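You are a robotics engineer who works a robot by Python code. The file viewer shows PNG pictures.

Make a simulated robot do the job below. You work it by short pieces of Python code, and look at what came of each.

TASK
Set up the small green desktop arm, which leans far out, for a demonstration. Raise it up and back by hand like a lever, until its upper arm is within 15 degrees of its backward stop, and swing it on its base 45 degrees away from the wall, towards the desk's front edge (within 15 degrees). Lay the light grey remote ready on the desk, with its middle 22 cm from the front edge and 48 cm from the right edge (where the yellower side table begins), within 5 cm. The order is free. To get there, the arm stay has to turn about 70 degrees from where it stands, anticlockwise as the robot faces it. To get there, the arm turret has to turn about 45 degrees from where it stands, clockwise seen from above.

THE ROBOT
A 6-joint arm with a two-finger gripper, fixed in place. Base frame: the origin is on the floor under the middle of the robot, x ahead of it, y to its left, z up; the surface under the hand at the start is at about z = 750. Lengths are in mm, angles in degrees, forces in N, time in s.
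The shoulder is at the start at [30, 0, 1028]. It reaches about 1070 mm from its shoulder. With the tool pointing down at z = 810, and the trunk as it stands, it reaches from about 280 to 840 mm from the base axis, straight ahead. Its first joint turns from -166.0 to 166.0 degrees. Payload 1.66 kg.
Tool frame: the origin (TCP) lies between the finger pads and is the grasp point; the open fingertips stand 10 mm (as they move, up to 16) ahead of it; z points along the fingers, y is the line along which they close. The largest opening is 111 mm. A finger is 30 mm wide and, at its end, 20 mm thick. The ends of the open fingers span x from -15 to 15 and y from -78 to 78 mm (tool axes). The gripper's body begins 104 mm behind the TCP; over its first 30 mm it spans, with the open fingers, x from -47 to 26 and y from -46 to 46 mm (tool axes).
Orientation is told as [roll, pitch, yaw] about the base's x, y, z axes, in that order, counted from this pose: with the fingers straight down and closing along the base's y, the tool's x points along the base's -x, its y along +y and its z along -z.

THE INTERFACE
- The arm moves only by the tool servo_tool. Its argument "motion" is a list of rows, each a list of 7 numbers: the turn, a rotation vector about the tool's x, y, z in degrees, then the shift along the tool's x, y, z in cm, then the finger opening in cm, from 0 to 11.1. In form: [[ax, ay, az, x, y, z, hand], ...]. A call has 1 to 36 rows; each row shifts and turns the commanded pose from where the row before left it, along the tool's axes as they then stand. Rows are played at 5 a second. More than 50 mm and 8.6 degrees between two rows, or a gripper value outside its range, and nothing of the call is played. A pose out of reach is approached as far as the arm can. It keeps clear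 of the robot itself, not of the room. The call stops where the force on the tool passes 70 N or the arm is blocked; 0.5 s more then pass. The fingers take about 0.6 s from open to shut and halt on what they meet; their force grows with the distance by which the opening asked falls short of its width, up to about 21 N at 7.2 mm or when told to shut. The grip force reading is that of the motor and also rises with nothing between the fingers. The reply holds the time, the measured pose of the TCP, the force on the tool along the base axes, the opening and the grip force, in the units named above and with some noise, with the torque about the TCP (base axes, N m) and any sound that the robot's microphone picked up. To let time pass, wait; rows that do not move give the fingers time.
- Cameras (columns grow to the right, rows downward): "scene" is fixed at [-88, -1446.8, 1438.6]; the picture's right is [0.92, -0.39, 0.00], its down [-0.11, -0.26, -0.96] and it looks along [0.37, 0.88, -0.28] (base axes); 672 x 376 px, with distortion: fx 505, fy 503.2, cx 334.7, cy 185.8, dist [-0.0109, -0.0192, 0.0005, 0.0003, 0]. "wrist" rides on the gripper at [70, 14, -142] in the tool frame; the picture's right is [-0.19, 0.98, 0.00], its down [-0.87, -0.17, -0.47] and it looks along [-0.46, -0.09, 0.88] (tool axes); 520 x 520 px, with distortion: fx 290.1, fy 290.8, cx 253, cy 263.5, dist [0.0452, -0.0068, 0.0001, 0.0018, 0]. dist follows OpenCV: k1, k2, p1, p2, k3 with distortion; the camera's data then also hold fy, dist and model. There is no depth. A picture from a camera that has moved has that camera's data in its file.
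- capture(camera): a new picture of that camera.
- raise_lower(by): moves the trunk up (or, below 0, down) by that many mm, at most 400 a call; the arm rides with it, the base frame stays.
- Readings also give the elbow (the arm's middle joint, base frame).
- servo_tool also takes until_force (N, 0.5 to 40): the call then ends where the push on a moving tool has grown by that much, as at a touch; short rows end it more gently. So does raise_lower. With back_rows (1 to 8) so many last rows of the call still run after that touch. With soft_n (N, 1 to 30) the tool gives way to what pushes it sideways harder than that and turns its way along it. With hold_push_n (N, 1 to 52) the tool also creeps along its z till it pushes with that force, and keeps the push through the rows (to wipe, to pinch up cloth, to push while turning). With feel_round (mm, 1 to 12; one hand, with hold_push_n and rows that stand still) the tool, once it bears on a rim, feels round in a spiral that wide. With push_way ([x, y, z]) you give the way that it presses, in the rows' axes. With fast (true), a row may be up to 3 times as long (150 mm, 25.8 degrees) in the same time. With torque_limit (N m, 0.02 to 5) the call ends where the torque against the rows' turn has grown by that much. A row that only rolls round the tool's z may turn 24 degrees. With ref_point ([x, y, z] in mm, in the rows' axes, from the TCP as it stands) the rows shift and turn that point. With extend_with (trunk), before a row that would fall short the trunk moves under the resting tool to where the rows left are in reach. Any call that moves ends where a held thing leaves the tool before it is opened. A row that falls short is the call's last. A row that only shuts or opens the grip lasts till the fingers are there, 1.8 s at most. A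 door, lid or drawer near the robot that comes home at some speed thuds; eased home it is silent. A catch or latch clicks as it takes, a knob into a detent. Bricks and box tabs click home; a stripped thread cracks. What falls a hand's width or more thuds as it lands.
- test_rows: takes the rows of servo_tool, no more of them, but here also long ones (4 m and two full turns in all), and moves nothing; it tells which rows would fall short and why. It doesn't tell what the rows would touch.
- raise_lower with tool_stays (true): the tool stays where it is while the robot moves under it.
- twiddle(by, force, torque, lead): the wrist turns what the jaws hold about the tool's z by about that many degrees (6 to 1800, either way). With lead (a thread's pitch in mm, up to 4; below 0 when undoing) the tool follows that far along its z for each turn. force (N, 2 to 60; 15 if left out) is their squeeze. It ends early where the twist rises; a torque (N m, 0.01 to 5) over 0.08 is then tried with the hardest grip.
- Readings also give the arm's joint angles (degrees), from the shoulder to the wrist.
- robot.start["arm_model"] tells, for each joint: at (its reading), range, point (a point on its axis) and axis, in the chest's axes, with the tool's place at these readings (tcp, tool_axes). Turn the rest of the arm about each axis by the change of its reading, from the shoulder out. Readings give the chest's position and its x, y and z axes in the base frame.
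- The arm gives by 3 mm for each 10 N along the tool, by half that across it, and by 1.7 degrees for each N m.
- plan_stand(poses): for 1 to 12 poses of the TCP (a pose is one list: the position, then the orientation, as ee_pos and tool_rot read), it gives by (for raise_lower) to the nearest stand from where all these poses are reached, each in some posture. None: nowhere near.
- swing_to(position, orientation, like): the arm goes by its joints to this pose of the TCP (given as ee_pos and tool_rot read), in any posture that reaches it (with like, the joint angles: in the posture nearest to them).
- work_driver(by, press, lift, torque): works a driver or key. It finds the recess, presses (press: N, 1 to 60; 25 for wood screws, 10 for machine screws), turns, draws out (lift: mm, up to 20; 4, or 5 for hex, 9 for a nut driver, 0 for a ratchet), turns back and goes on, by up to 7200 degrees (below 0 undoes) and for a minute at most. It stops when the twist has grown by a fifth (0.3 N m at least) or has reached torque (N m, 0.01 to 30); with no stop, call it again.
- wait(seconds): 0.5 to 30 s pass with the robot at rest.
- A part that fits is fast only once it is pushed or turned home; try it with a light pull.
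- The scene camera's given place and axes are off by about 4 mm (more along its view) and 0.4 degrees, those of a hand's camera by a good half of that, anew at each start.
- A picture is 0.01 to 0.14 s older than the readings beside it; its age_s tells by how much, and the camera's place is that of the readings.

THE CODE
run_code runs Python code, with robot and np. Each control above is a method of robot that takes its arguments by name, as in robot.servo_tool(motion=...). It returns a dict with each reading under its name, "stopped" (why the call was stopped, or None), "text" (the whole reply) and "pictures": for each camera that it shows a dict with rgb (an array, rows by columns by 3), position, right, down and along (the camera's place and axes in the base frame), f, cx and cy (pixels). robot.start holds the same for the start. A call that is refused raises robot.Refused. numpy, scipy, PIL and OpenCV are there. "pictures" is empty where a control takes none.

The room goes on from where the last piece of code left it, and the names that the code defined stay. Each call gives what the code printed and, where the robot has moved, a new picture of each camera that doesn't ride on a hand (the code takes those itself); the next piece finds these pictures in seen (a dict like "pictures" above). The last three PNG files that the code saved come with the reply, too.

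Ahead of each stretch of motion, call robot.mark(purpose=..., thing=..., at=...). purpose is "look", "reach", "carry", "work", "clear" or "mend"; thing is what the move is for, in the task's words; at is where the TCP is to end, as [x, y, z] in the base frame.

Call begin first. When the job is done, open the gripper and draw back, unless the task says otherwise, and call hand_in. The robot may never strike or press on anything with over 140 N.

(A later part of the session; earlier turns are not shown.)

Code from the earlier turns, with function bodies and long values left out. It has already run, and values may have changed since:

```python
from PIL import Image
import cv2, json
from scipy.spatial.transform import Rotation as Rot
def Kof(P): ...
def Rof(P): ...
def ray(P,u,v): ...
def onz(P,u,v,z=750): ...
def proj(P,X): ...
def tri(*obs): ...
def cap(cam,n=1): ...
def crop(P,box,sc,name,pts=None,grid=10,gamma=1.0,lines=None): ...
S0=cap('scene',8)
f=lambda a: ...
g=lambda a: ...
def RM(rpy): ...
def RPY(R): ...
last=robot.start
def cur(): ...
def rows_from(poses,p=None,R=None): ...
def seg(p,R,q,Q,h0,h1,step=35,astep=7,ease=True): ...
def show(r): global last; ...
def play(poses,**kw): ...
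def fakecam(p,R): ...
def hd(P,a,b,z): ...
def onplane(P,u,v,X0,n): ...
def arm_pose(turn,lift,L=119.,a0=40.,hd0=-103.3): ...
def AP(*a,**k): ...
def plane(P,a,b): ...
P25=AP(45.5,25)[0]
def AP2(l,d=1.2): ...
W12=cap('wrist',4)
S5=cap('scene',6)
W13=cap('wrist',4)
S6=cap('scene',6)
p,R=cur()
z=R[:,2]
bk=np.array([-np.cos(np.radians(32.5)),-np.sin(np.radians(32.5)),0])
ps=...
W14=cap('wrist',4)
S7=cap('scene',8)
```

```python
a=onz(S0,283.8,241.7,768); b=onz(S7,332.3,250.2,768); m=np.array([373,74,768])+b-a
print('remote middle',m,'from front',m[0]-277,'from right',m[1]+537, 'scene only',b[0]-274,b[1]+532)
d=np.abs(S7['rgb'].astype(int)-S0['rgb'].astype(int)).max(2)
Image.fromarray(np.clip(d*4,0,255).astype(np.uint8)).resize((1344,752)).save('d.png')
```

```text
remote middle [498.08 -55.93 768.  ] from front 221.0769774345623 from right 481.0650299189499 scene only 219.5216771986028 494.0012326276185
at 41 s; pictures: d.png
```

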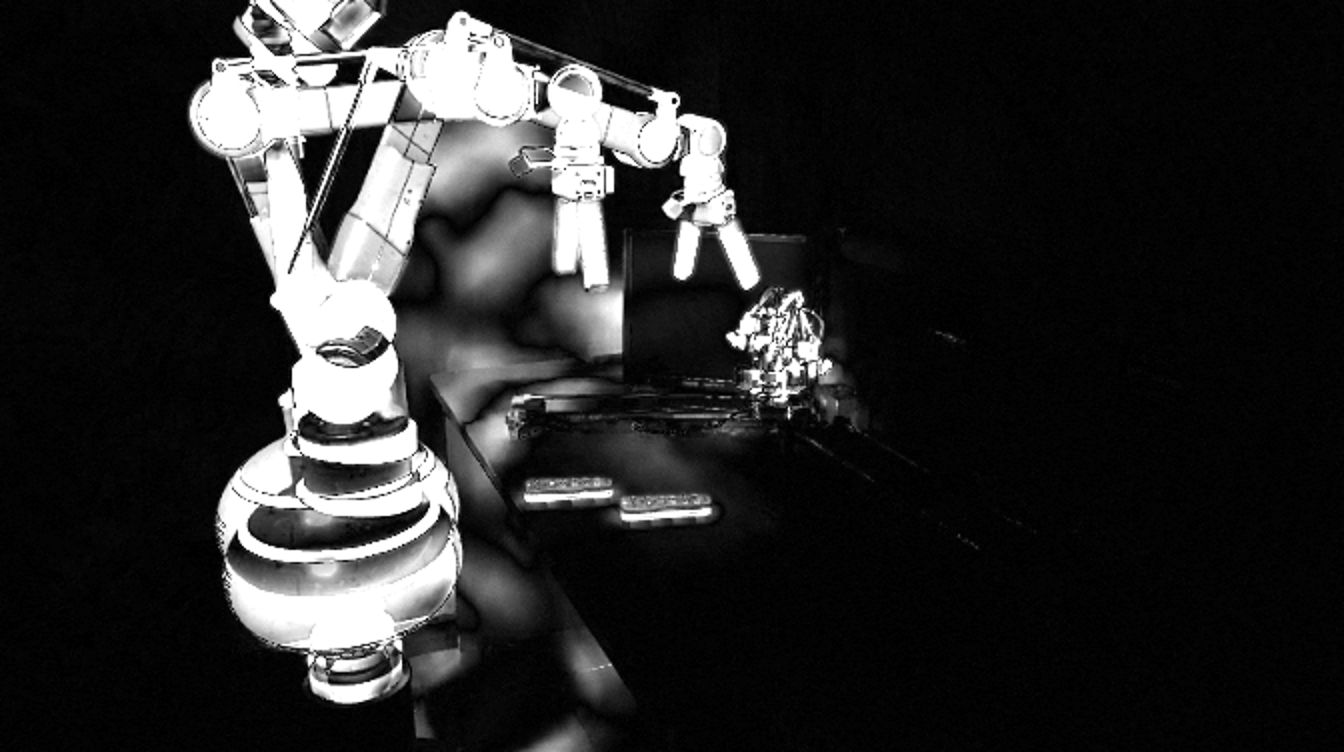

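```python
A=Image.fromarray(S0['rgb']).crop((245,188,420,225)).resize((1400,296),Image.BICUBIC);Bm=Image.fromarray(S7['rgb']).crop((245,188,420,225)).resize((1400,296),Image.BICUBIC)
Image.fromarray(np.vstack([np.array(A),np.array(Bm)])).save('a.png')
def shift(box,Pa=S0,Pb=S7):
    ga=[cv2.cvtColor(P['rgb'],cv2.COLOR_RGB2GRAY).astype(np.float32)[box[1]:box[3],box[0]:box[2]] for P in (Pa,Pb)]
    c,M=cv2.findTransformECC(ga[0],ga[1],np.eye(2,3,dtype=np.float32),cv2.MOTION_TRANSLATION,(3,200,1e-6),None,1);return round(c,3),M[:,2]
print('rail end',shift((250,193,280,222)),'carriage',shift((374,201,396,212)),'logo',shift((338,187,352,195)),'right end',shift((396,199,411,212)))
```

```text
rail end (0.936, array([-0.1 , -0.07], dtype=float32)) carriage (0.969, array([0.46, 0.  ], dtype=float32)) logo (0.991, array([0.07, 0.01], dtype=float32)) right end (0.986, array([0.01, 0.07], dtype=float32))
at 41 s; pictures: a.png
```

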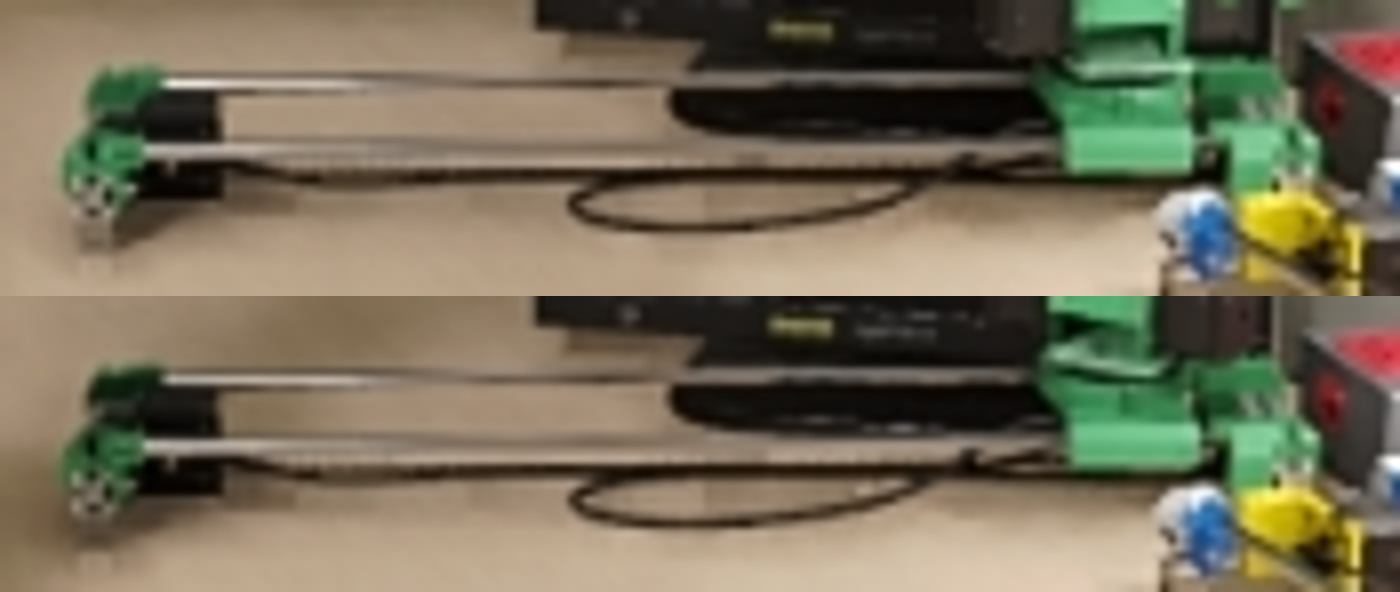

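Request:
hand_in()

```text
Handed in.
```

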